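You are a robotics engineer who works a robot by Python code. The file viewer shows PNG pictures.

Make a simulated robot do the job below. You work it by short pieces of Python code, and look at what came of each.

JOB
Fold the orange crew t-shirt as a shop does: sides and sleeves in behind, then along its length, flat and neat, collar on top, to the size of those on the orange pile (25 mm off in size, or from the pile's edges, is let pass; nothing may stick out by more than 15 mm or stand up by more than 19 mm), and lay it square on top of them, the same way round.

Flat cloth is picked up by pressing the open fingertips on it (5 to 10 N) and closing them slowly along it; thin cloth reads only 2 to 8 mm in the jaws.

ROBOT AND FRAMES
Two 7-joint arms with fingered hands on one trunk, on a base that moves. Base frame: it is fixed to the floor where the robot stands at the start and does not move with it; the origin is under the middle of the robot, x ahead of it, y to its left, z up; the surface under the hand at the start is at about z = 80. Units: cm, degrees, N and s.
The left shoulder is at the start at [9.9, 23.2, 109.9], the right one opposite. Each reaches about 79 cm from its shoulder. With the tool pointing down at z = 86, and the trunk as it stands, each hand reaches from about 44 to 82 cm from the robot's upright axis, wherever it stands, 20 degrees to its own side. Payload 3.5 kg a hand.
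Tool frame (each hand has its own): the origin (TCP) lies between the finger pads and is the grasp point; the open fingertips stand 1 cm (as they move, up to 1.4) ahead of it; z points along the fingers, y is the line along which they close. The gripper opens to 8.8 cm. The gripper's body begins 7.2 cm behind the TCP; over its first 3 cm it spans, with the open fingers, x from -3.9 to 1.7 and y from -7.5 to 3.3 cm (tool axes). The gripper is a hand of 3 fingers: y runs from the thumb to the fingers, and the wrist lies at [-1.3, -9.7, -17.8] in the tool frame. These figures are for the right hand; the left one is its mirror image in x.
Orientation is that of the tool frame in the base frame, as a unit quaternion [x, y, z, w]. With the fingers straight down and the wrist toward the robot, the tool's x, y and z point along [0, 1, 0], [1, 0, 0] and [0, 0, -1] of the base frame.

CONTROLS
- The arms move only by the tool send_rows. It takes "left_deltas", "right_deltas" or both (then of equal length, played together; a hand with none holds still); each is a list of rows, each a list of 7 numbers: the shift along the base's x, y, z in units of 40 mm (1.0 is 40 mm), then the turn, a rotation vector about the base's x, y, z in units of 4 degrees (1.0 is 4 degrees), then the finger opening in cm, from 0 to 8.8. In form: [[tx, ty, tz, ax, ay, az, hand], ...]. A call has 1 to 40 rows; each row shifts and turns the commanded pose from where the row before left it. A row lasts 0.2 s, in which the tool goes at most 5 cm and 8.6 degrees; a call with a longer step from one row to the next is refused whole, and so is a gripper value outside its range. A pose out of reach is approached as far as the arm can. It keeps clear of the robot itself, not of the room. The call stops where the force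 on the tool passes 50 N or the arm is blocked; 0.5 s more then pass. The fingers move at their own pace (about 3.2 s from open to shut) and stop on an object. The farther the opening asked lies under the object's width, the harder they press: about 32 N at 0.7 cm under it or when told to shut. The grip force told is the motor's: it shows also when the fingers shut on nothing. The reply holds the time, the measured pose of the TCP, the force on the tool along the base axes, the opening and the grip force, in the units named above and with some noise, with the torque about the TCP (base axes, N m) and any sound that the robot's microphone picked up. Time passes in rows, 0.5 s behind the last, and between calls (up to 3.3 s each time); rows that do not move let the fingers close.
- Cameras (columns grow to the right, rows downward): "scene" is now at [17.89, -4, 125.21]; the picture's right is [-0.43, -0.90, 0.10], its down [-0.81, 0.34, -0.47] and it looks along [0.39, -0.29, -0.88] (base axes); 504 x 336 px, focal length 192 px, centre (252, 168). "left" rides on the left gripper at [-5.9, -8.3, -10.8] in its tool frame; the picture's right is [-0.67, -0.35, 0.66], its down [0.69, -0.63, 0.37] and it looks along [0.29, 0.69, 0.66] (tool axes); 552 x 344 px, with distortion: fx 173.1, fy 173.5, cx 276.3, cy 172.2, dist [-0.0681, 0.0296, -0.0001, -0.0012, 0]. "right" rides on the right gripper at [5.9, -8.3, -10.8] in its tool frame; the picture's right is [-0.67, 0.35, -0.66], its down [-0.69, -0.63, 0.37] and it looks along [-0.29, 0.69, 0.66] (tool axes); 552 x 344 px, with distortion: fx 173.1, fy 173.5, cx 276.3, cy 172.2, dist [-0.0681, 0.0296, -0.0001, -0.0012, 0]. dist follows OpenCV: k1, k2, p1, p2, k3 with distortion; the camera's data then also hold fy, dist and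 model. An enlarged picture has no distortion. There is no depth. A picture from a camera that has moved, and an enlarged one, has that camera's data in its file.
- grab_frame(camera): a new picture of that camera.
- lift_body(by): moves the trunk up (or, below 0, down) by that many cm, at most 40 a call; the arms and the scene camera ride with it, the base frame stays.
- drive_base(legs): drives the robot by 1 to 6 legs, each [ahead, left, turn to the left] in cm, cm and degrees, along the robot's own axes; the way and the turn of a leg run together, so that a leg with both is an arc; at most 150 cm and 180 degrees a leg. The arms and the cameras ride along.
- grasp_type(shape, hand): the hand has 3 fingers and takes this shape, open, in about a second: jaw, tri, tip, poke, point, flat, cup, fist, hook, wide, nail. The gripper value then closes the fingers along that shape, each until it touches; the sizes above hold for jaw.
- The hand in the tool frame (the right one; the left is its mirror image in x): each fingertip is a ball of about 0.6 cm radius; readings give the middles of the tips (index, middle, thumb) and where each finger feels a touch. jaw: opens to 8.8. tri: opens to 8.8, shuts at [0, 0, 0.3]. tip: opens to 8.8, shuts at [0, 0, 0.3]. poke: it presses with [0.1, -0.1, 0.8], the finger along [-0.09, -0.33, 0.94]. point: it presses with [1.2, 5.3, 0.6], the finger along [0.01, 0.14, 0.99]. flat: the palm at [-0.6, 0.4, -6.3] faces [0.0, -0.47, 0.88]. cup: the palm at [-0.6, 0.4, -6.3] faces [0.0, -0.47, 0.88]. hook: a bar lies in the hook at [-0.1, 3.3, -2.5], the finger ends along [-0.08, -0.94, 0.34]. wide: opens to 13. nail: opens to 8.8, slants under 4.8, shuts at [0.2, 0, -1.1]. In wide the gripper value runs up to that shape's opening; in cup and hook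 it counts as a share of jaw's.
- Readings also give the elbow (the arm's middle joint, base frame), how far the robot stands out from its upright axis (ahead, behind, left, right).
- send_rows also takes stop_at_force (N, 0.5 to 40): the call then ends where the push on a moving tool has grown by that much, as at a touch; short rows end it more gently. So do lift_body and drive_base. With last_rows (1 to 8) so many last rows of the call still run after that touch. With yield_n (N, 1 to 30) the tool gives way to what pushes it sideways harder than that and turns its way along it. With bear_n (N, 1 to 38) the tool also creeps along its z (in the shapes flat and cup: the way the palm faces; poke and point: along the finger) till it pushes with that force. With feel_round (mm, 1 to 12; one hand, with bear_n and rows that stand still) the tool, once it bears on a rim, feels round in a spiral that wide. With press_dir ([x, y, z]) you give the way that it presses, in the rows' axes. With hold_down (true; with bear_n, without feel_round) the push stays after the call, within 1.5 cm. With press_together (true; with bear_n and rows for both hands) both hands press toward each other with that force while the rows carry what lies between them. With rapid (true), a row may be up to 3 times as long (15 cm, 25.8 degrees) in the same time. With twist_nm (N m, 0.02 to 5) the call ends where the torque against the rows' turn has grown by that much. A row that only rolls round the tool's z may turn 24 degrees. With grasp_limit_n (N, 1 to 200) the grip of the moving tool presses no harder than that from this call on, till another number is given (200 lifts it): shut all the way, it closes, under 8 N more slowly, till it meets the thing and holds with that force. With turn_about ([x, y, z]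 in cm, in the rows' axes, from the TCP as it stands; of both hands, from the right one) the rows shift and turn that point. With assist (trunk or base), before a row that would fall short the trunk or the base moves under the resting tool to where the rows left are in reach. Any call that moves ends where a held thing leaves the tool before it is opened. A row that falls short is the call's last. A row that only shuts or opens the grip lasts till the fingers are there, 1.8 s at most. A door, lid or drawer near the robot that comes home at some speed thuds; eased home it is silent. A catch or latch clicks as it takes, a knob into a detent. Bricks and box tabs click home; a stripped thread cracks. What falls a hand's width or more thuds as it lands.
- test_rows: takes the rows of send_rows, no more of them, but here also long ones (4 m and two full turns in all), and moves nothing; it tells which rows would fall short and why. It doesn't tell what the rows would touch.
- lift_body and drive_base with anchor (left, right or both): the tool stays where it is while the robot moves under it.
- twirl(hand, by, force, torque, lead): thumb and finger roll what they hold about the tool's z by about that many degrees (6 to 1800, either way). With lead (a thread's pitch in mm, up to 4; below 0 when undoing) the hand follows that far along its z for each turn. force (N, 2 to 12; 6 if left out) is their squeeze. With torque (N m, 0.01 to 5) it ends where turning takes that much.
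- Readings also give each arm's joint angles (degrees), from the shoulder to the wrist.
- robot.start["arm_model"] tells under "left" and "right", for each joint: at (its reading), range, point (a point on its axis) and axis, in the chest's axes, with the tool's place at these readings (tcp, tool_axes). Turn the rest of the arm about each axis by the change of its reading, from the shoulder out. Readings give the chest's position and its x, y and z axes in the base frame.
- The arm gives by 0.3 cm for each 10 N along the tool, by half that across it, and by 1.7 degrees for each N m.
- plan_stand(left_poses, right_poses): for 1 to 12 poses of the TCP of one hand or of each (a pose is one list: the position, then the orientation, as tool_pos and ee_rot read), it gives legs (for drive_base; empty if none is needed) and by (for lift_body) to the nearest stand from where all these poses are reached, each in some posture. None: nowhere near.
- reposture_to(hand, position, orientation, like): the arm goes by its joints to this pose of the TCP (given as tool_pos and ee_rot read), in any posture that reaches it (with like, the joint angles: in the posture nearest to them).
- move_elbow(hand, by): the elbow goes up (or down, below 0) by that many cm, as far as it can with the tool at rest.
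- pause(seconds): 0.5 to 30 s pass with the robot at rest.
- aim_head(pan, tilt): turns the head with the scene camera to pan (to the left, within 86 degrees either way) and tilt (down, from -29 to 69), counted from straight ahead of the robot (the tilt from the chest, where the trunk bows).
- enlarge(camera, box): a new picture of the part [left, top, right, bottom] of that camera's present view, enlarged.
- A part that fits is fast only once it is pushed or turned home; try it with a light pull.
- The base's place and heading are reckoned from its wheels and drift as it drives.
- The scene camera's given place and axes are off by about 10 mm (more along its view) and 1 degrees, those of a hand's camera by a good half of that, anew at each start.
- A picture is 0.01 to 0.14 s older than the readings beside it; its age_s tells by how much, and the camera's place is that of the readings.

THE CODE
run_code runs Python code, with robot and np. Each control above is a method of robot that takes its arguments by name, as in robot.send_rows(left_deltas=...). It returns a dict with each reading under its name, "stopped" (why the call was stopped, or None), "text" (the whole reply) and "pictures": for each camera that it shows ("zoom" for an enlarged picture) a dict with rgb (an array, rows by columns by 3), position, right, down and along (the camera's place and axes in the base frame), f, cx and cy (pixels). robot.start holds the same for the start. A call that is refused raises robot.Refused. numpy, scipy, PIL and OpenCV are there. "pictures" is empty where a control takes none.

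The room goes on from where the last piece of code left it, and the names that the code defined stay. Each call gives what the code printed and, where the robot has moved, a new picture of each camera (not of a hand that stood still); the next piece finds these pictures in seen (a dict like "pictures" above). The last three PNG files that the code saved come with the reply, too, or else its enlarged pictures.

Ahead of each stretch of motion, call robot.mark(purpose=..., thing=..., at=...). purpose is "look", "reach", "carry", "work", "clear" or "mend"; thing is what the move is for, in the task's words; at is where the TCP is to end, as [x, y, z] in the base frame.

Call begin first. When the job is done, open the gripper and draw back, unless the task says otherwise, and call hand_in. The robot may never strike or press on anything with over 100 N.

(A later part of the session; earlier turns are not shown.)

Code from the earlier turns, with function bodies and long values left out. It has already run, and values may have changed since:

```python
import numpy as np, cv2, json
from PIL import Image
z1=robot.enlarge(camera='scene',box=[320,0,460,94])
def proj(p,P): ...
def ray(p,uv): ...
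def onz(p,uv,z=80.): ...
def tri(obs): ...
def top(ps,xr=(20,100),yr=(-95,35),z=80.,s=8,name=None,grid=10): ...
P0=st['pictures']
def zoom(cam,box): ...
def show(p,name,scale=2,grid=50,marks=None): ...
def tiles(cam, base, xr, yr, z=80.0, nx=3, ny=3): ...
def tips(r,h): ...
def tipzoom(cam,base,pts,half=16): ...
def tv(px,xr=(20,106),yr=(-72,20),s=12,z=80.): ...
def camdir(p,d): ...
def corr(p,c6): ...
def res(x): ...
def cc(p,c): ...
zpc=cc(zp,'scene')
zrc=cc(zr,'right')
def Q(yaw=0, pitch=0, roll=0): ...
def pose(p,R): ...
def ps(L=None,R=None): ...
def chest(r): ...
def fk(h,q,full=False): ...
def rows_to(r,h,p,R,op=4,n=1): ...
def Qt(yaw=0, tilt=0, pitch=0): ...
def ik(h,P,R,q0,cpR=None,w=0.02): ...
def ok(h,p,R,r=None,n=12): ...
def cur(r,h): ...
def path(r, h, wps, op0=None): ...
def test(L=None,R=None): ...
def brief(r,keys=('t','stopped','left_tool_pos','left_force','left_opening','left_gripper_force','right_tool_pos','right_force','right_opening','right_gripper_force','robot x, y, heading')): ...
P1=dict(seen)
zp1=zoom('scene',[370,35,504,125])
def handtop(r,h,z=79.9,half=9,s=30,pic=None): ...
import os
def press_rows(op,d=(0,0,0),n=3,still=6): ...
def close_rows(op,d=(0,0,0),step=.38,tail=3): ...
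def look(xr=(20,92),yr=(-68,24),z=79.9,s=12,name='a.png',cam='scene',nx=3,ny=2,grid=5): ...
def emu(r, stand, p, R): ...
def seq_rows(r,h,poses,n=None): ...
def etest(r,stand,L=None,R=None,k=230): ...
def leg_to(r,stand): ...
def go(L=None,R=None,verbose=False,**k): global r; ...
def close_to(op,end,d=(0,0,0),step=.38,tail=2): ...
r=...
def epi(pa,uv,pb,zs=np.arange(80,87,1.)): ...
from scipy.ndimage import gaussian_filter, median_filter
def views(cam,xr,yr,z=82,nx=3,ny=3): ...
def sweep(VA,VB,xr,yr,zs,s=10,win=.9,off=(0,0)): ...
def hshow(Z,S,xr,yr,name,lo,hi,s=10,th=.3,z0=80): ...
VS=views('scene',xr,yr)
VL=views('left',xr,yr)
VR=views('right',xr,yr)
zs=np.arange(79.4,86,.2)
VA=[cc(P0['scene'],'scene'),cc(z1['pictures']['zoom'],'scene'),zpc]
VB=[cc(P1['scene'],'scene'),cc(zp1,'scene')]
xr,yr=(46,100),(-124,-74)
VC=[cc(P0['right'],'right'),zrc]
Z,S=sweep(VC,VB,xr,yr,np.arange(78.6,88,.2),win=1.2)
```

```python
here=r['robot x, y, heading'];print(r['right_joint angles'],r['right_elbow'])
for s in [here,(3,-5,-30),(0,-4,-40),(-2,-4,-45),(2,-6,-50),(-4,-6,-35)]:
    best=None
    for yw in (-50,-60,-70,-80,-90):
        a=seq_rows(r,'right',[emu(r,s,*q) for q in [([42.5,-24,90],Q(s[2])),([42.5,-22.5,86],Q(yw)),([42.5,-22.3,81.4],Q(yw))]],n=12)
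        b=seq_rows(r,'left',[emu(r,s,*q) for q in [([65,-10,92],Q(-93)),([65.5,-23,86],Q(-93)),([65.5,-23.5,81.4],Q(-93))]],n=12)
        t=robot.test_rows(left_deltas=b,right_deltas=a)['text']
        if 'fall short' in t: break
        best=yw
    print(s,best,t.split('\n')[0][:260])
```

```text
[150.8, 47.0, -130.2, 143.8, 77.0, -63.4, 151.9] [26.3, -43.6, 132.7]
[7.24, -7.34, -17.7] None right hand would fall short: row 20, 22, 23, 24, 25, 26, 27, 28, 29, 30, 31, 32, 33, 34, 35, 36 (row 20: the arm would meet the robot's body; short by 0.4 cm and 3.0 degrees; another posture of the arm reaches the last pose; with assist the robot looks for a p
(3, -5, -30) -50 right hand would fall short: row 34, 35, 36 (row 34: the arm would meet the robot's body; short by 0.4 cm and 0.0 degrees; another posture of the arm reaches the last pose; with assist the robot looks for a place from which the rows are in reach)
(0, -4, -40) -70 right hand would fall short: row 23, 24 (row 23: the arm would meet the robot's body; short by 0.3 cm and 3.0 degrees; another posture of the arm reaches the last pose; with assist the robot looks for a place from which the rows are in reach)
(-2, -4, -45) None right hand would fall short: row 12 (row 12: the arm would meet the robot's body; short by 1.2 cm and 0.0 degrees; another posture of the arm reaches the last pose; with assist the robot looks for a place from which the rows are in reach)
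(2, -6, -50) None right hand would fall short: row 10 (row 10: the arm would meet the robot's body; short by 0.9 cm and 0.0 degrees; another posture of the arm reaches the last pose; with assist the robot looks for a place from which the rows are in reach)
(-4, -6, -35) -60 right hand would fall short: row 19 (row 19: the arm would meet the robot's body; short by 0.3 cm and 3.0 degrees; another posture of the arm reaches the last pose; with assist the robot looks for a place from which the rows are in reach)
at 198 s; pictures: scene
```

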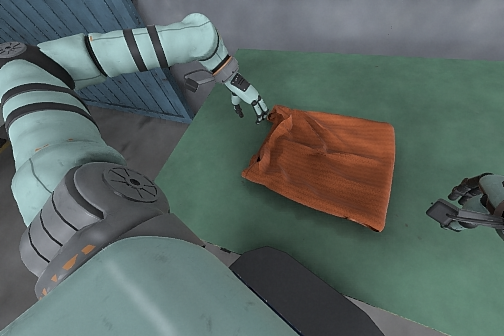

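```python
def pair(c,ang,pitch=0,half=11.5,dyr=0,dyl=0):
    # c: middle between the hands; ang: heading of the hands; left hand to the left of it
    n=np.array([-np.sin(np.radians(ang)),np.cos(np.radians(ang)),0]);c=np.array(c,float)
    return (c+half*n,Q(ang+dyl,pitch)),(c-half*n,Q(ang+dyr,pitch))
def ptest(s,seq,k=240):
    etest(r,s,[q[0] for q in seq],[q[1] for q in seq],k)
pre=[(([65,-10,92],Q(-93)),([42.5,-24,90],Q(-40))),pair([54,-23,81.4],-93,dyr=25)]
for s in [(0,-4,-40),(-2,-4,-40),(-3,-2,-42)]:
    print('straight');ptest(s,pre+[pair([54,-23,z],-93,dyr=d) for z,d in [(90,27),(100,30),(110,33),(118,36)]])
    print('turning');ptest(s,pre+[pair([54,-23,90],-91,0,dyr=25),pair([53,-24,100],-85,5,dyr=22),pair([52,-26,110],-75,15,dyr=18),pair([50,-29,118],-60,30,dyr=10),pair([47,-34,123],-35,45,dyr=0)])
def uv2(u,v,z): 
    a=np.radians(17);return [u*np.cos(a)-v*np.sin(a),u*np.sin(a)+v*np.cos(a),z]
print(uv2(59,-116,123),uv2(26,-116,87))
for s in [(10,-92,3),(8,-92,3),(8,-92,10),(9,-90,0)]:
    ptest(s,[pair([s[0]+58,s[1],110],s[2],30),pair(uv2(50,-116,123),17,55),pair(uv2(59,-116,123),17,55),pair(uv2(59,-116,117),17,55),pair(uv2(45,-116,105),17,50),pair(uv2(32,-116,91),17,40),pair(uv2(26,-116,87),17,35),pair(uv2(20,-116,88),17,35)])
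```

```text
straight
(0, -4, -40) ["right hand would fall short: row 9 (row 9: the arm would meet the robot's body; short by 1.5 cm and 5.0 degrees; another posture of the arm reaches the last pose; with assist the robot looks for a place from which the rows are in reach)"]
turning
(0, -4, -40) ["right hand would fall short: row 7 (row 7: the arm would meet the robot's body; short by 0.7 cm and 2.0 degrees; another posture of the arm reaches the last pose; with assist the robot looks for a place from which the rows are in reach)"]
straight
(-2, -4, -40) ["right hand would fall short: row 9 (row 9: the arm would meet the robot's body; short by 1.5 cm and 5.0 degrees; another posture of the arm reaches the last pose; with assist the robot looks for a place from which the rows are in reach)"]
turning
(-2, -4, -40) ["right hand would fall short: row 8 (row 8: the arm would meet the robot's body; short by 1.6 cm and 5.0 degrees; another posture of the arm reaches the last pose; with assist the robot looks for a place from which the rows are in reach)"]
straight
(-3, -2, -42) ["right hand would fall short: row 12 (row 12: the arm would meet the robot's body; short by 1.5 cm and 5.0 degrees; another posture of the arm reaches the last pose; with assist the robot looks for a place from which the rows are in reach)"]
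turning
(-3, -2, -42) ["right hand would fall short: row 7 (row 7: the arm would meet the robot's body; short by 0.9 cm and 3.0 degrees; another posture of the arm reaches the last pose; with assist the robot looks for a place from which the rows are in reach)"]
[np.float64(90.33709834965656), np.float64(-93.68142111307064), 123] [np.float64(58.77904140287639), np.float64(-103.32968736892096), 87]
(10, -92, 3) ['every row is in reach']
(8, -92, 3) ['every row is in reach']
(8, -92, 10) ['left hand would fall short: row 15, 16 (row 15: the arm is stretched; short by 0.6 cm and 0.0 degrees; another posture of the arm reaches the last pose; with assist the robot looks for a place from which the rows are in reach)']
(9, -90, 0) ['every row is in reach']
at 198 s; pictures: scene
```

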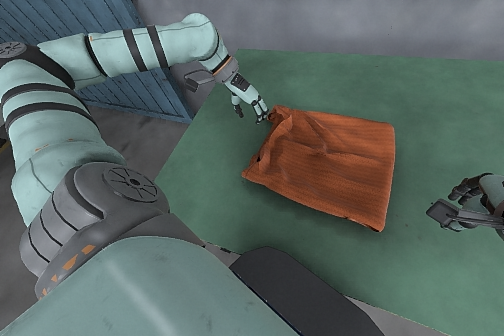

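```python
robot.mark(purpose='reach',thing='folded edge of the orange t-shirt',at=[42.6,-22.5,81.5])
r=robot.drive_base(legs=[leg_to(r,(0,-4,-40))]);brief(r)
T=look(xr=(28,80),yr=(-40,24),name='a.png',z=81.5,s=16)
print(r['right_joint angles'],r['left_joint angles'])
```

```text
t: 200.3 | stopped: None | left_tool_pos: [54.12, -5.62, 88.09] | left_force: [-0.6, -0.9, -0.9] | left_opening: 3.84 | left_gripper_force: 0.1 | right_tool_pos: [23.5, -37.29, 92.07] | right_force: [-1.4, -0.8, -0.9] | right_opening: 3.97 | right_gripper_force: 0.1 | robot x, y, heading: [-0.07, -3.55, -40.7]
[150.9, 47.0, -130.2, 143.9, 77.0, -63.4, 152.0] [36.3, 98.4, -30.8, 111.4, 144.3, -69.9, -42.5]
at 200 s; pictures: scene, right, left, a.png
```

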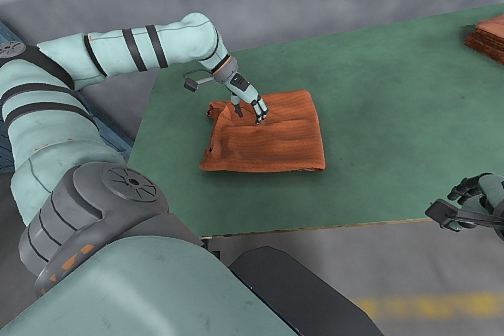

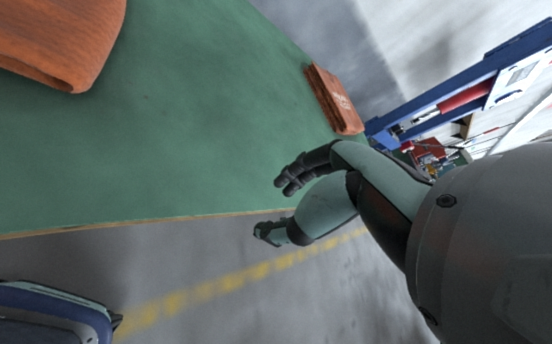

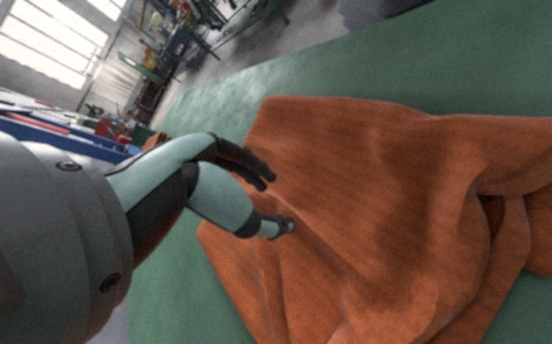

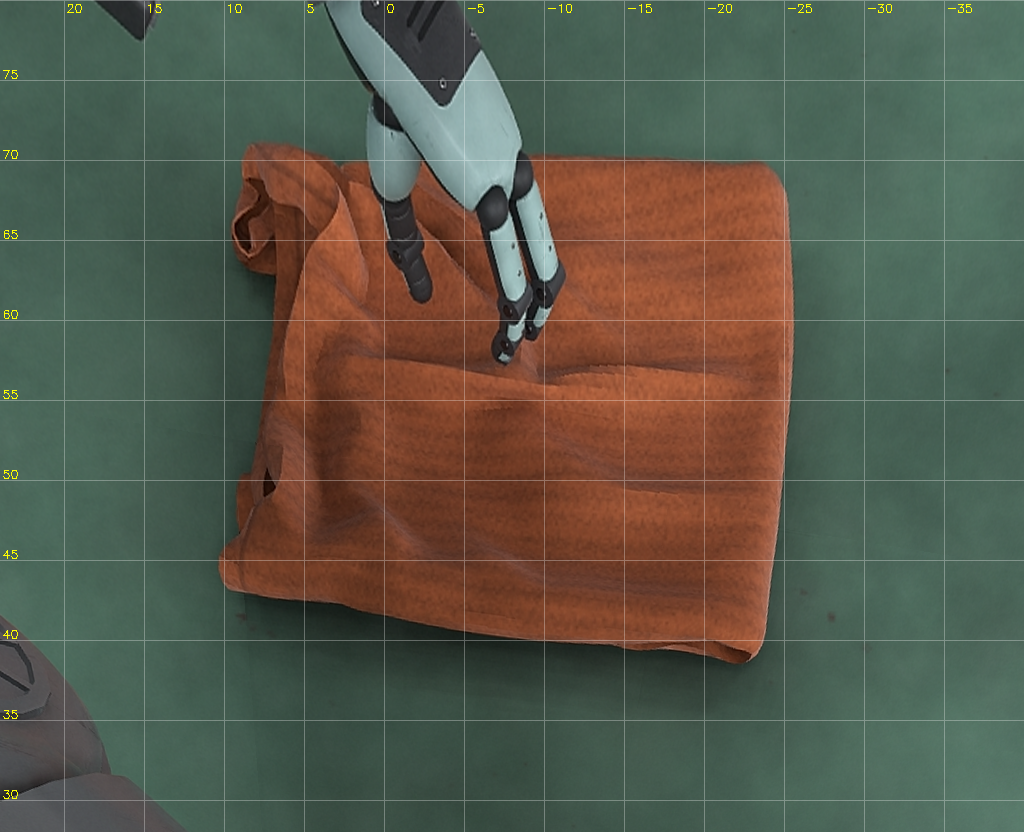

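```python
L=path(r,'left',[(12,[63.5,-20,88],Q(-98),3.6),(20,[65,-23.3,84.6],Q(-93),3.6)])
R=path(r,'right',[(10,[39.5,-26,90],Q(-44),3.3),(16,[42.8,-22.6,86],Q(-58),3.3),(20,[42.8,-22.4,84.6],Q(-66),3.3)])
if go(L,R):
    print(r['right_joint angles'],r['left_fingertips'],r['right_fingertips'])
    Image.fromarray(np.hstack([handtop(r,'left',z=82),handtop(r,'right',z=82)])).save('a.png');os.remove('tmp.png')
    test(path(r,'left',[(6,[65,-23.3,81.3],Q(-93),0),(30,[65,-23.3,118],Q(-93),0)]),path(r,'right',[(6,[42.8,-22.4,81.3],Q(-66),0),(30,[42.8,-22.4,118],Q(-60),0)]))
```

```text
NOT SENT right hand would fall short: row 12 (row 12: the arm would meet the robot's body; short by 0.6 cm and 1.0 degrees; another posture of the arm reaches the last pose; with assist the robot looks for a place from which the rows are in reach)
left fingertips at the last pose, as now bent (base frame): [[64.5, -25.9, 84.2], [65.9, -25.9, 84.2], [65.2, -20.6, 84.4]]
right fingertips at the last pose, as now bent (base frame): [[44.5, -24.6, 84.3], [43.2, -25.2, 84.3], [41.9, -19.9, 84.4]]
at 200 s; pictures: scene
```

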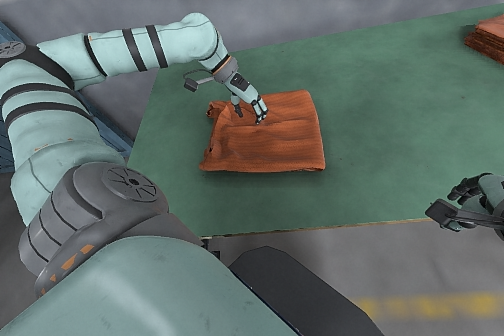

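```python
cands=[[(12,[40,-27,89],Q(-36),3.3),(18,[42.8,-22.8,86],Q(-45),3.3),(26,[42.8,-22.4,84.6],Q(-66),3.3)],
[(12,[42,-29,88],Q(-40),3.3),(18,[43.3,-24,85.5],Q(-52),3.3),(26,[42.8,-22.4,84.6],Q(-66),3.3)],
[(10,[38,-30,87],Q(-35),3.3),(18,[43,-23,85.5],Q(-40),3.3),(26,[42.8,-22.4,84.6],Q(-66),3.3)],
[(10,[38,-30,87],Q(-30),3.3),(18,[43,-23,85.5],Q(-35),3.3),(26,[42.8,-22.4,84.6],Q(-62),3.3)]]
L=path(r,'left',[(15,[63.5,-20,88],Q(-98),3.6),(26,[65,-23.3,84.6],Q(-93),3.6)])
for c in cands:
    R=path(r,'right',c);t=robot.test_rows(left_deltas=L,right_deltas=R)['text']
    if 'fall short' not in t: break
    print(t[:150])
if go(L,R):
    print(r['right_joint angles'],r['right_elbow'],r['left_fingertips'],r['right_fingertips'])
    Image.fromarray(np.hstack([handtop(r,'left',z=82),handtop(r,'right',z=82)])).save('a.png');os.remove('tmp.png')
    test(path(r,'left',[(6,[65,-23.3,81.3],Q(-93),0),(30,[65,-23.3,118],Q(-93),0)]),path(r,'right',[(6,[42.8,-22.4,81.3],cur(r,'right')[1],0),(30,[42.8,-22.4,118],Q(-58),0)]))
```

```text
t: 206.2 | stopped: None | left_tool_pos: [65.11, -23.37, 84.5] | left_force: [0.2, -1.3, -1.0] | left_opening: 3.55 | left_gripper_force: 0.0 | right_tool_pos: [42.89, -22.43, 84.54] | right_force: [-1.8, -0.9, 0.4] | right_opening: 3.38 | right_gripper_force: 0.0 | robot x, y, heading: [-0.07, -3.55, -40.7]
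[122.8, 3.4, -100.8, 84.6, 108.7, -99.9, 162.5] [21.2, -34.2, 115.9] [[-0.49, 2.39, 0.38], [0.89, 2.33, 0.39], [0.0, -2.49, 0.16]] [[0.51, 2.18, 0.28], [-0.89, 2.19, 0.28], [0.0, -2.32, 0.24]]
every row is in reach
left fingertips at the last pose, as now bent (base frame): [[64.4, -25.6, 117.7], [65.8, -25.7, 117.7], [65.1, -20.7, 117.9]]
right fingertips at the last pose, as now bent (base frame): [[44.4, -24.0, 117.8], [43.2, -24.7, 117.8], [41.6, -20.4, 117.9]]
at 207 s; pictures: scene, right, left, a.png
```

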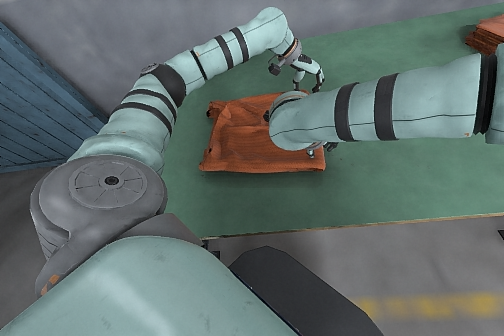

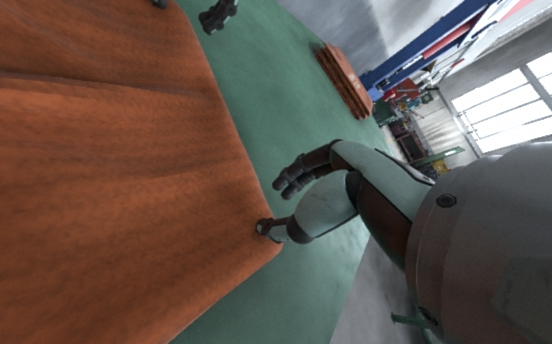

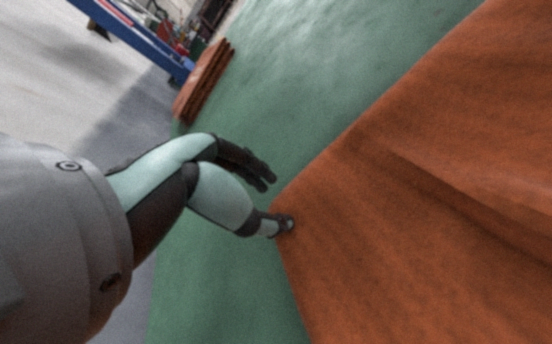

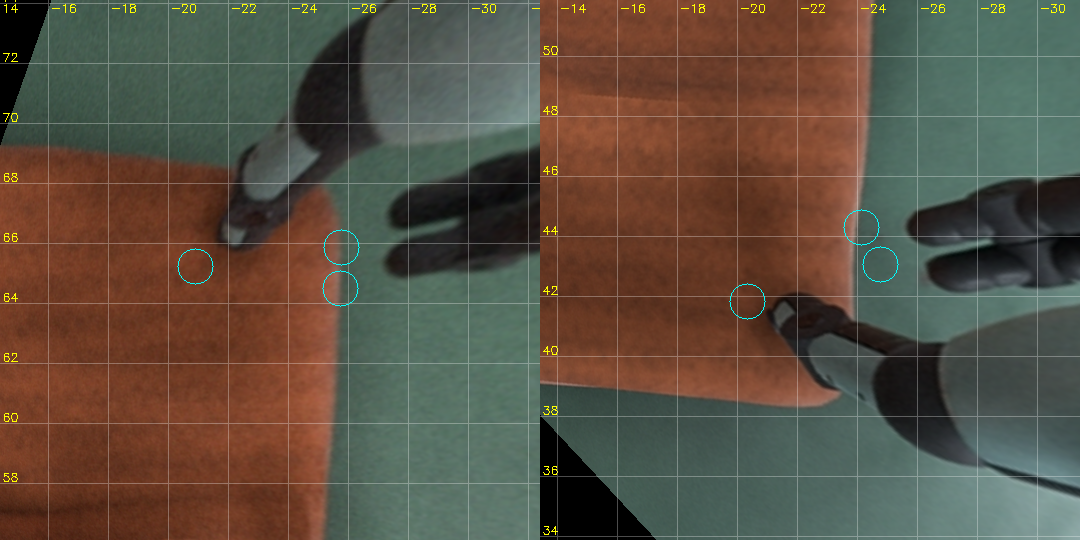

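```python
r=robot.send_rows(left_deltas=press_rows(3.6,(0,-.3,-2.5),n=5,still=5),right_deltas=press_rows(3.3,(0,-.4,-2.5),n=5,still=5),bear_n=6);brief(r);print(r['left_fingertips'],r['right_fingertips'])
if r['left_force'][2]>3 and r['right_force'][2]>3:
    r=robot.send_rows(left_deltas=close_to(3.6,0),right_deltas=close_to(3.3,0,step=.33),bear_n=6,grasp_limit_n=18);brief(r);print(r['left_fingertips'],r['right_fingertips'])
show(zoom('left',[190,110,430,300]),'a.png',grid=0);show(zoom('right',[150,110,390,310]),'b.png',grid=0);show(zoom('right',[100,0,280,110]),'c.png',grid=0)
```

```text
t: 209.1 | stopped: None | left_tool_pos: [65.1, -23.6, 81.67] | left_force: [1.5, 1.2, 5.2] | left_opening: 3.54 | left_gripper_force: 0.0 | right_tool_pos: [42.91, -22.81, 81.64] | right_force: [-1.4, 1.6, 7.1] | right_opening: 3.17 | right_gripper_force: 0.1 | robot x, y, heading: [-0.06, -3.55, -40.7]
[[-0.49, 2.39, 0.38], [0.89, 2.33, 0.39], [-0.09, -2.45, 0.32]] [[0.51, 2.18, 0.28], [-0.89, 2.19, 0.28], [0.06, -2.37, 0.24]]
t: 215.0 | stopped: None | left_tool_pos: [64.98, -23.63, 81.48] | left_force: [0.8, -0.2, 5.8] | left_opening: 1.12 | left_gripper_force: 17.7 | right_tool_pos: [42.83, -22.76, 81.42] | right_force: [-1.7, -0.7, 5.6] | right_opening: 0.74 | right_gripper_force: 18.6 | robot x, y, heading: [-0.07, -3.55, -40.7]
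[[-0.39, 1.1, 0.25], [0.98, 1.12, 0.22], [-0.04, -0.59, 0.11]] [[0.56, 0.77, 0.19], [-0.85, 0.87, 0.18], [0.17, -0.41, 0.0]]
at 216 s; pictures: scene, right, left, a.png, b.png, c.png
```

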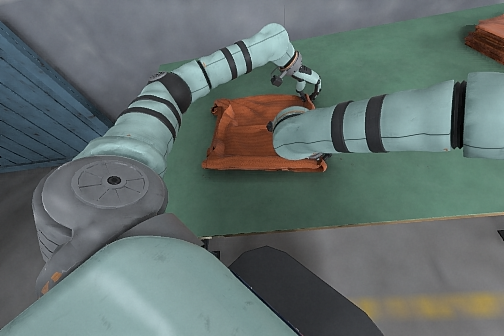

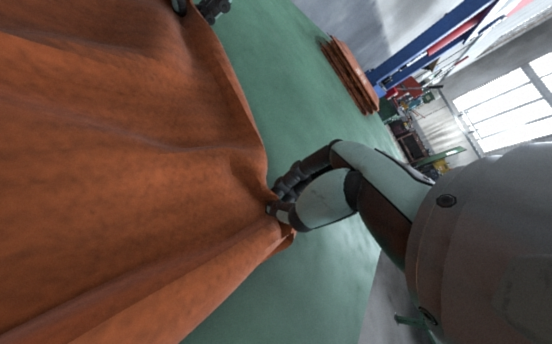

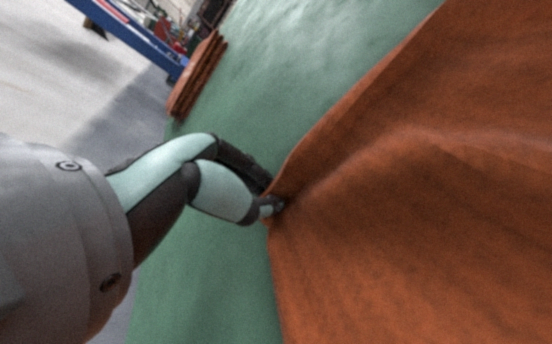

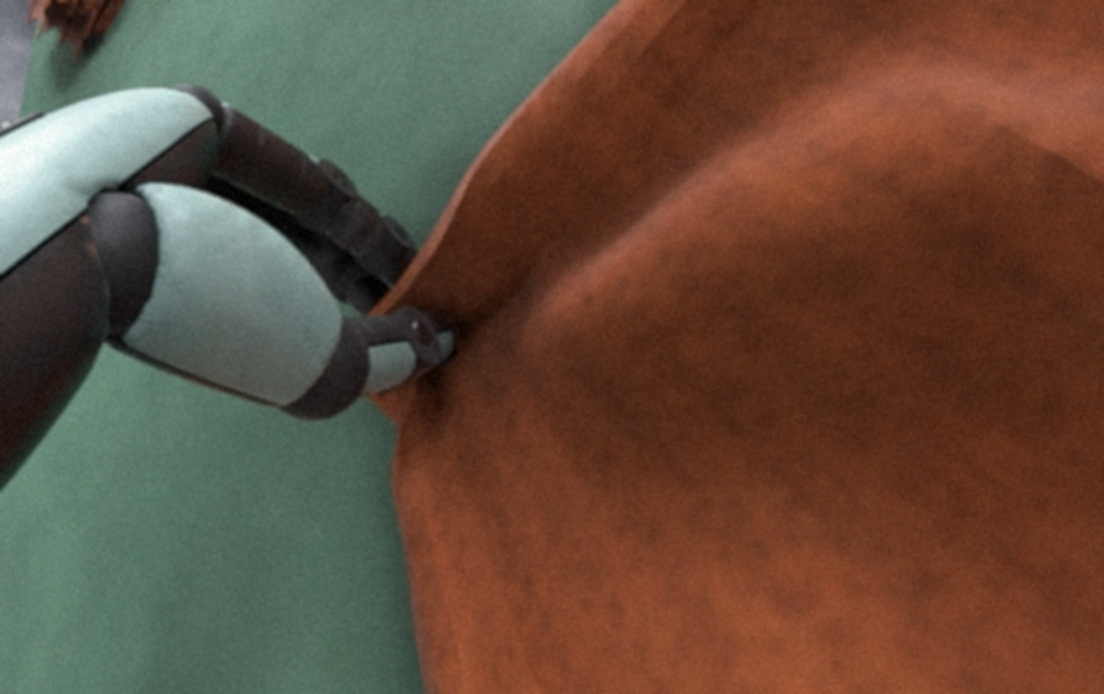

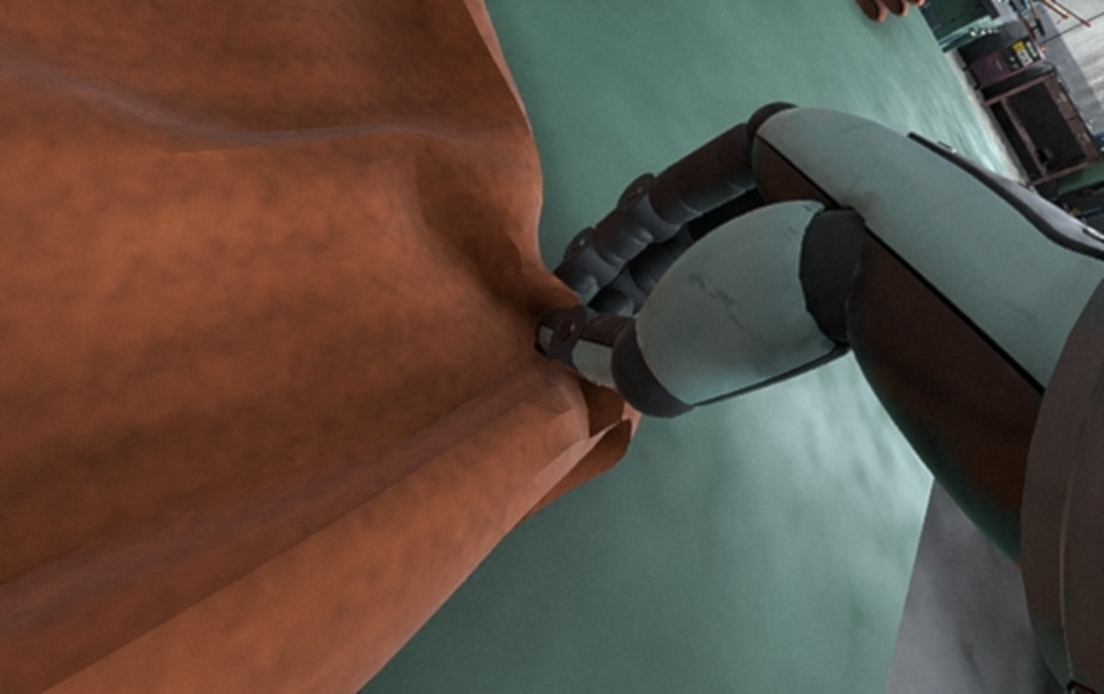

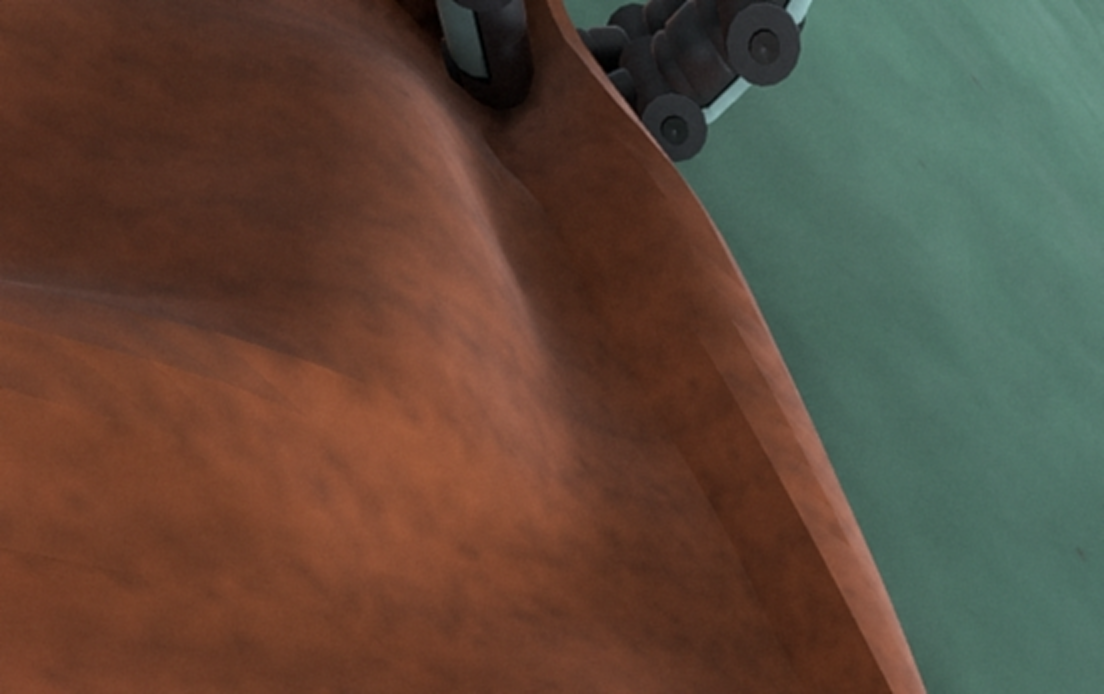

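```python
print(brief(r))
print(r['text'])
```

```text
t: 215.0 | stopped: None | left_tool_pos: [64.98, -23.63, 81.48] | left_force: [0.8, -0.2, 5.8] | left_opening: 1.12 | left_gripper_force: 17.7 | right_tool_pos: [42.83, -22.76, 81.42] | right_force: [-1.7, -0.7, 5.6] | right_opening: 0.74 | right_gripper_force: 18.6 | robot x, y, heading: [-0.07, -3.55, -40.7]
None
t: 215.0
left_tool_pos: [64.98, -23.63, 81.48]
left_ee_rot: [1.0, -0.026, 0.0, -0.001]
left_force: [0.8, -0.2, 5.8]
left_mean force: [0.4, -0.57, 5.68]
left_moment: [0.05, -0.2, -0.16]
left_opening: 1.12
left_gripper_force: 17.7
left_shape: jaw
left_fingertips: [[-0.39, 1.1, 0.25], [0.98, 1.12, 0.22], [-0.04, -0.59, 0.11]]
left_joint angles: [62.4, 60.1, -44.9, 75.3, 112.7, -67.9, -15.9]
left_elbow: [51.6, 10.5, 100.5]
right_tool_pos: [42.83, -22.76, 81.42]
right_ee_rot: [0.973, 0.232, 0.001, 0.002]
right_force: [-1.7, -0.7, 5.6]
right_mean force: [-1.04, -0.53, 5.5]
right_moment: [0.14, -0.11, 0.19]
right_opening: 0.74
right_gripper_force: 18.6
right_shape: jaw
right_fingertips: [[0.56, 0.77, 0.19], [-0.85, 0.87, 0.18], [0.17, -0.41, 0.0]]
right_joint angles: [119.1, 1.6, -103.2, 82.8, 104.6, -97.6, 162.5]
right_elbow: [21.6, -34.2, 113.6]
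left joints allow a turn about the tool's z of: [50.0, -130.0]
right joints allow a turn about the tool's z of: [0.0, -90.0]
trunk travel left (down, up): [-16.5, 29.0]
robot x, y, heading: [-0.07, -3.55, -40.7]
stands out: [67.0, 25.0, 52.0, 31.0]
chest position: [2.86, -6.18, 108.35]
chest axes: [[0.7402, -0.6347, -0.2218], [0.6507, 0.7593, -0.0015], [0.1694, -0.1433, 0.9751]]
head pan, tilt: [38.0, 50.0]
at 216 s; pictures: none, as the robot has not moved
```

```python
p=robot.grab_frame(camera='scene')['pictures']['scene']
from PIL import Image
Image.fromarray(p['rgb']).resize((1008,672)).save('s.png')
T=look(xr=(25,85),yr=(-40,20),z=82,s=12,name='a.png')
```

```text
at 218 s; pictures: s.png, a.png
```

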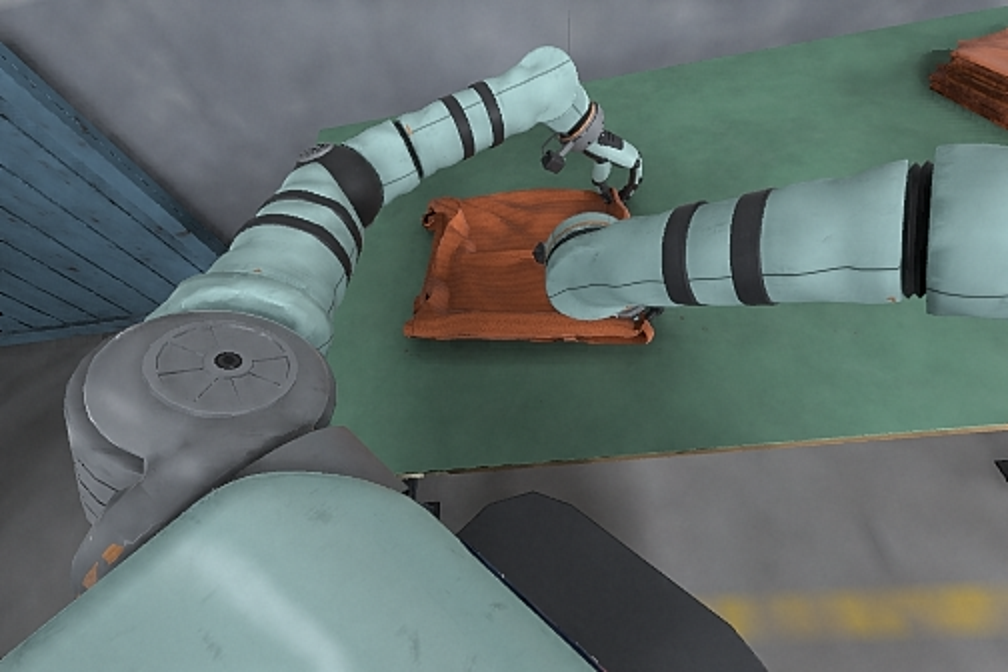

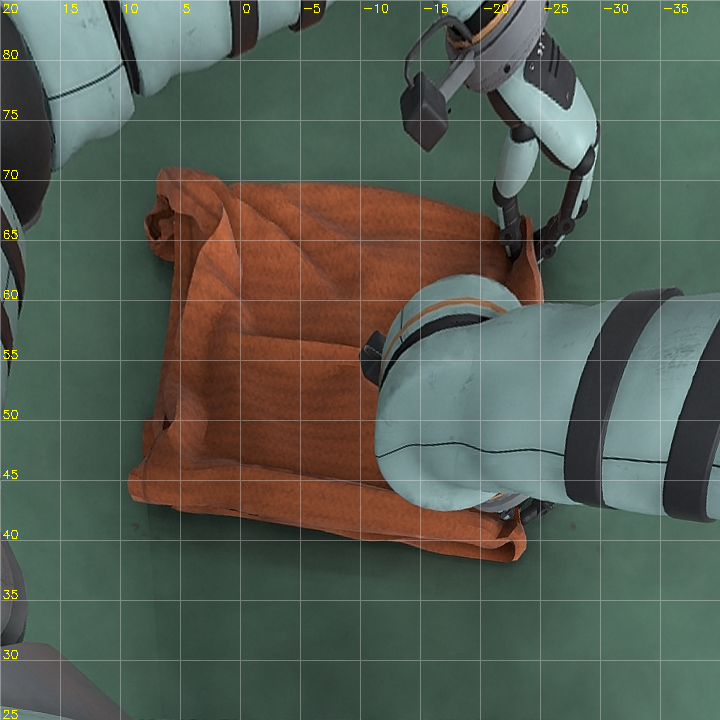

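```python
pl,Rl=cur(r,'left');pr,Rr=cur(r,'right')
robot.mark(purpose='carry',thing='folded orange t-shirt',at=[65,-22.5,102])
L=path(r,'left',[(14,[65.0,-22.6,102],Q(-93),0)],0)
R=path(r,'right',[(14,[42.8,-21.8,102],Q(-62),0)],0)
go(L,R,grasp_limit_n=18)
```

```text
t: 221.1 | stopped: None | left_tool_pos: [65.17, -22.62, 101.61] | left_force: [0.2, 0.1, -2.7] | left_opening: 1.06 | left_gripper_force: 17.9 | right_tool_pos: [42.98, -21.89, 101.8] | right_force: [-2.1, 0.4, -2.6] | right_opening: 0.58 | right_gripper_force: 18.3 | robot x, y, heading: [-0.07, -3.55, -40.7]
at 221 s; pictures: scene, right, left
```

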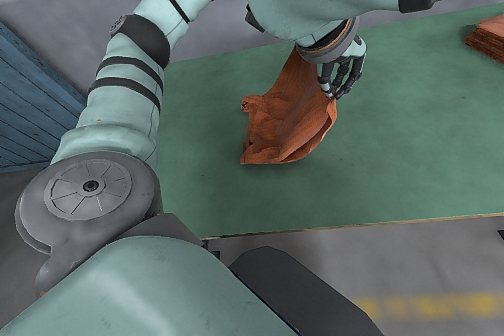

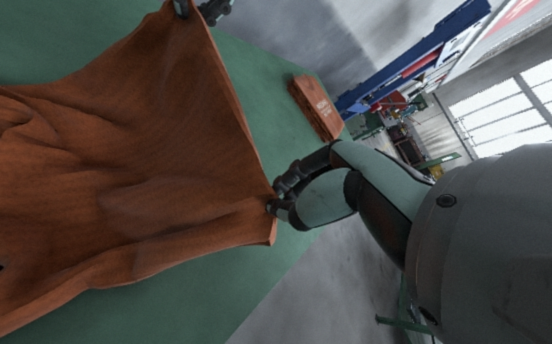

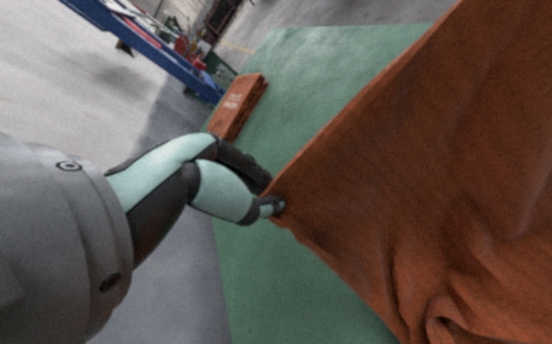

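```python
a=zoom('scene',[220,30,370,180]);b=zoom('right',[130,120,350,300]);c=zoom('left',[200,120,400,300])
Image.fromarray(a['rgb']).save('a.png');Image.fromarray(b['rgb']).save('b.png');Image.fromarray(c['rgb']).save('c.png')
```

```text
at 221 s; pictures: a.png, b.png, c.png
```

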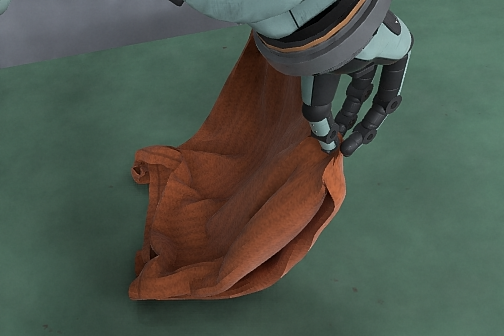

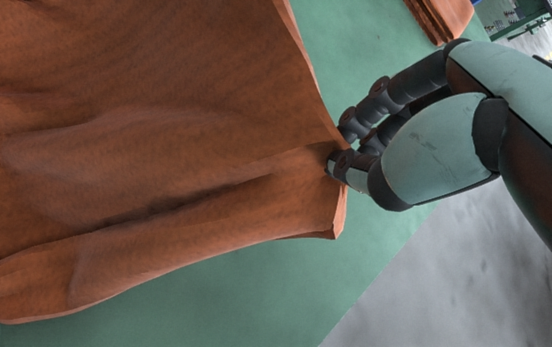

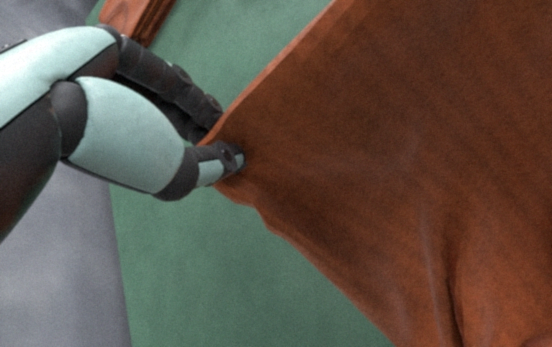

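```python
HALF=11.1
A=pair([50,-29,120],-60,30,half=HALF,dyr=10);B=pair([47,-34,123],-35,45,half=HALF)
# intermediate poses keep the distance between the hands
M1=pair([53.6,-23.0,116.5],-89,4,half=HALF,dyr=28,dyl=-1)
M2=pair([52,-26,119],-75,17,half=HALF,dyr=19)
M3=pair([48.5,-31.5,121.8],-47,38,half=HALF,dyr=5)
seq=[(9,M1),(14,M2),(19,A),(24,M3),(30,B)]
L=path(r,'left',[(k,*q[0],0) for k,q in seq],0);R=path(r,'right',[(k,*q[1],0) for k,q in seq],0)
pl,_=cur(r,'left');pr,_=cur(r,'right')
d=np.linalg.norm(pl+4*np.cumsum(np.array(L)[:,:3],0)-pr-4*np.cumsum(np.array(R)[:,:3],0),axis=1);print(d.round(1))
test(L,R)
```

```text
[22.2 22.2 22.2 22.2 22.2 22.2 22.2 22.2 22.2 22.2 22.1 22.1 22.2 22.2
 22.2 22.2 22.2 22.2 22.2 22.2 22.1 22.1 22.2 22.2 22.2 22.2 22.2 22.2
 22.2 22.2]
every row is in reach
left fingertips at the last pose, as now bent (base frame): [[53.9, -25.7, 123.6], [54.5, -24.6, 123.6], [53.0, -24.7, 122.6]]
right fingertips at the last pose, as now bent (base frame): [[41.5, -42.9, 123.4], [40.4, -44.0, 123.2], [40.5, -42.8, 122.8]]
at 221 s; pictures: scene
```

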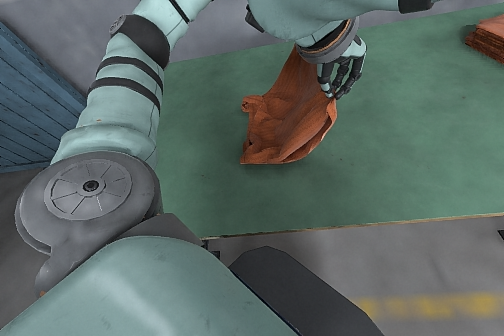

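```python
robot.mark(purpose='carry',thing='folded orange t-shirt',at=list(map(float,B[0][0])))
go(L,R,grasp_limit_n=18,verbose=True)
```

```text
t: 228.0
left_tool_pos: [53.28, -24.85, 123.12]
left_ee_rot: [0.821, 0.425, 0.177, 0.337]
left_force: [-0.5, 1.5, 0.3]
left_moment: [0.14, -0.22, -0.3]
left_opening: 0.99
left_gripper_force: 17.9
left_shape: jaw
left_fingertips: [[-0.45, 1.15, 0.2], [0.86, 1.08, 0.28], [0.13, -0.49, 0.1]]
left_joint angles: [108.2, 76.2, -50.8, 126.2, 79.0, -110.0, 109.7]
left_elbow: [50.6, 11.6, 120.0]
right_tool_pos: [40.62, -43.09, 123.0]
right_ee_rot: [0.818, 0.429, 0.178, 0.339]
right_force: [-0.6, -1.3, 0.1]
right_moment: [0.07, -0.01, 0.29]
right_opening: 0.54
right_gripper_force: 18.3
right_shape: jaw
right_fingertips: [[0.57, 0.6, 0.19], [-0.94, 0.37, 0.08], [0.05, -0.33, -0.01]]
right_joint angles: [126.7, 57.1, -72.6, 114.0, 72.0, -98.2, 115.1]
right_elbow: [2.2, -51.8, 125.5]
left joints allow a turn about the tool's z of: [150.0, -30.0]
right joints allow a turn about the tool's z of: [40.0, -170.0]
trunk travel left (down, up): [-16.5, 29.0]
robot x, y, heading: [-0.07, -3.55, -40.7]
stands out: [58.0, 25.0, 52.0, 41.0]
chest position: [2.92, -6.34, 108.41]
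chest axes: [[0.7402, -0.6345, -0.2226], [0.6507, 0.7594, -0.0007], [0.1695, -0.1443, 0.9749]]
head pan, tilt: [38.0, 50.0]
at 228 s; pictures: scene, right, left
```

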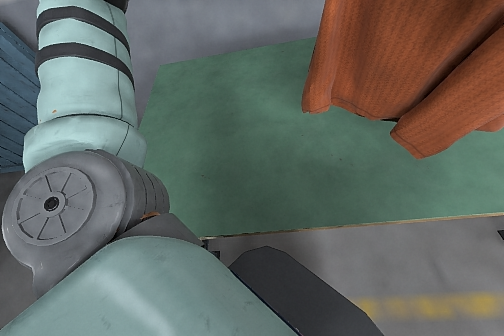

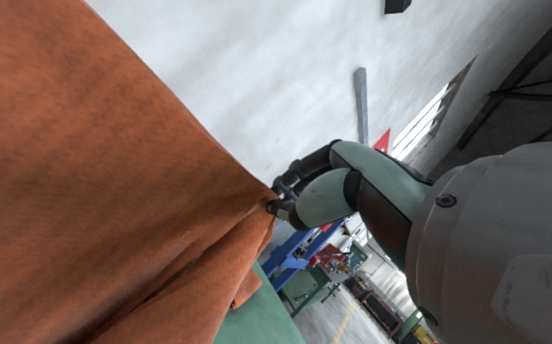

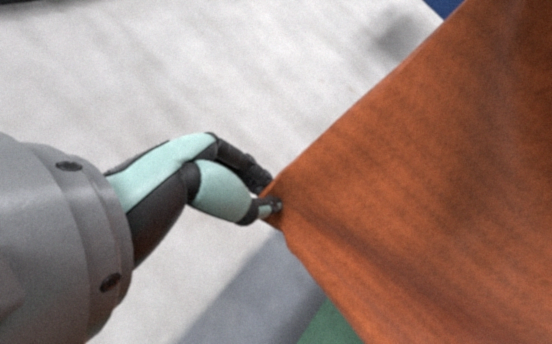

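```python
robot.mark(purpose='look',thing='hanging orange t-shirt',at=list(map(float,r['left_tool_pos'])))
r=robot.aim_head(pan=4,tilt=32);brief(r)
p=robot.grab_frame(camera='scene')['pictures']['scene'];show(p,'s.png',2,0)
```

```text
t: 229.5 | stopped: None | left_tool_pos: [53.31, -24.92, 123.11] | left_force: [-0.3, 1.3, 1.0] | left_opening: 0.99 | left_gripper_force: 18.3 | right_tool_pos: [40.56, -43.09, 123.01] | right_force: [-0.9, -0.9, 0.1] | right_opening: 0.54 | right_gripper_force: 18.0 | robot x, y, heading: [-0.07, -3.55, -40.7]
at 230 s; pictures: scene, s.png
```

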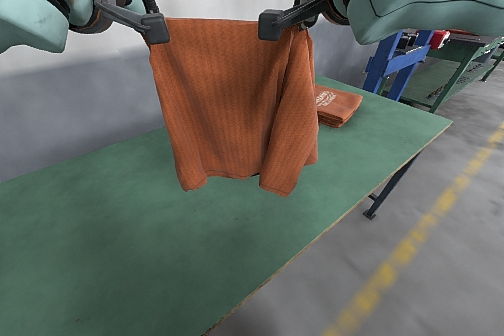

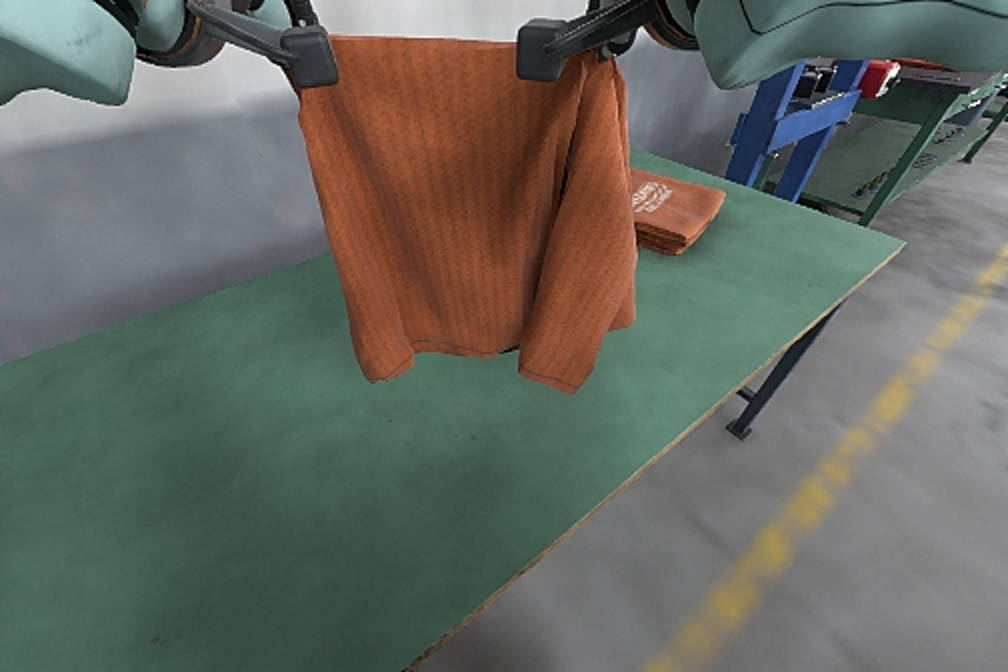

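```python
a=zoom('scene',[120,0,360,220]);b=zoom('scene',[230,110,340,210])
show(a,'a.png',2,50);show(b,'b.png',2,50)
pl_=robot.grab_frame(camera='left')['pictures']['left'];pr_=robot.grab_frame(camera='right')['pictures']['right']
Image.fromarray(np.vstack([pl_['rgb'],pr_['rgb']])).resize((828,1032)).save('c.png')
pc=cc(p,'scene')
def onplane(p,uv,c,n):
    d=ray(p,uv);t=np.dot(np.array(c)-p['position'],n)/np.dot(d,n);return p['position']+t*d
n=np.array([np.cos(np.radians(-35)),np.sin(np.radians(-35)),0]);c=(cur(r,'left')[0]+cur(r,'right')[0])/2
for name,uv in [('hem L',(186,191)),('hem L2',(207,183)),('mid',(235,178)),('hem R1',(260,186)),('hem R',(287,196)),('collar R',(317,162)),('top',(210,19))]:
    for off in (0,2):
        X=onplane(pc,uv,c+off*n,n);print(name,off,X.round(1),round(float(np.dot(X-c,[-n[1],n[0],0])),1))
```

```text
hem L 0 [ 56.5 -20.4  84.3] 16.7
hem L 2 [ 58.8 -20.6  81.8] 17.8
hem L2 0 [ 52.6 -25.9  87.5] 9.9
hem L2 2 [ 54.7 -26.4  85.2] 10.6
mid 0 [ 48.  -32.4  89.2] 1.9
mid 2 [ 49.8 -33.4  87.1] 2.2
hem R1 0 [ 44.1 -38.1  85.5] -5.0
hem R1 2 [ 45.7 -39.3  83.1] -5.1
hem R 0 [ 39.3 -44.9  80.3] -13.3
hem R 2 [ 40.6 -46.5  77.6] -13.9
collar R 0 [ 35.8 -49.9  94.3] -19.5
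collar R 2 [ 36.9 -51.9  92.4] -20.4
top 0 [ 48.5 -31.8 123.9] 2.7
top 2 [ 50.3 -32.7 123.7] 3.0
at 230 s; pictures: a.png, b.png, c.png
```

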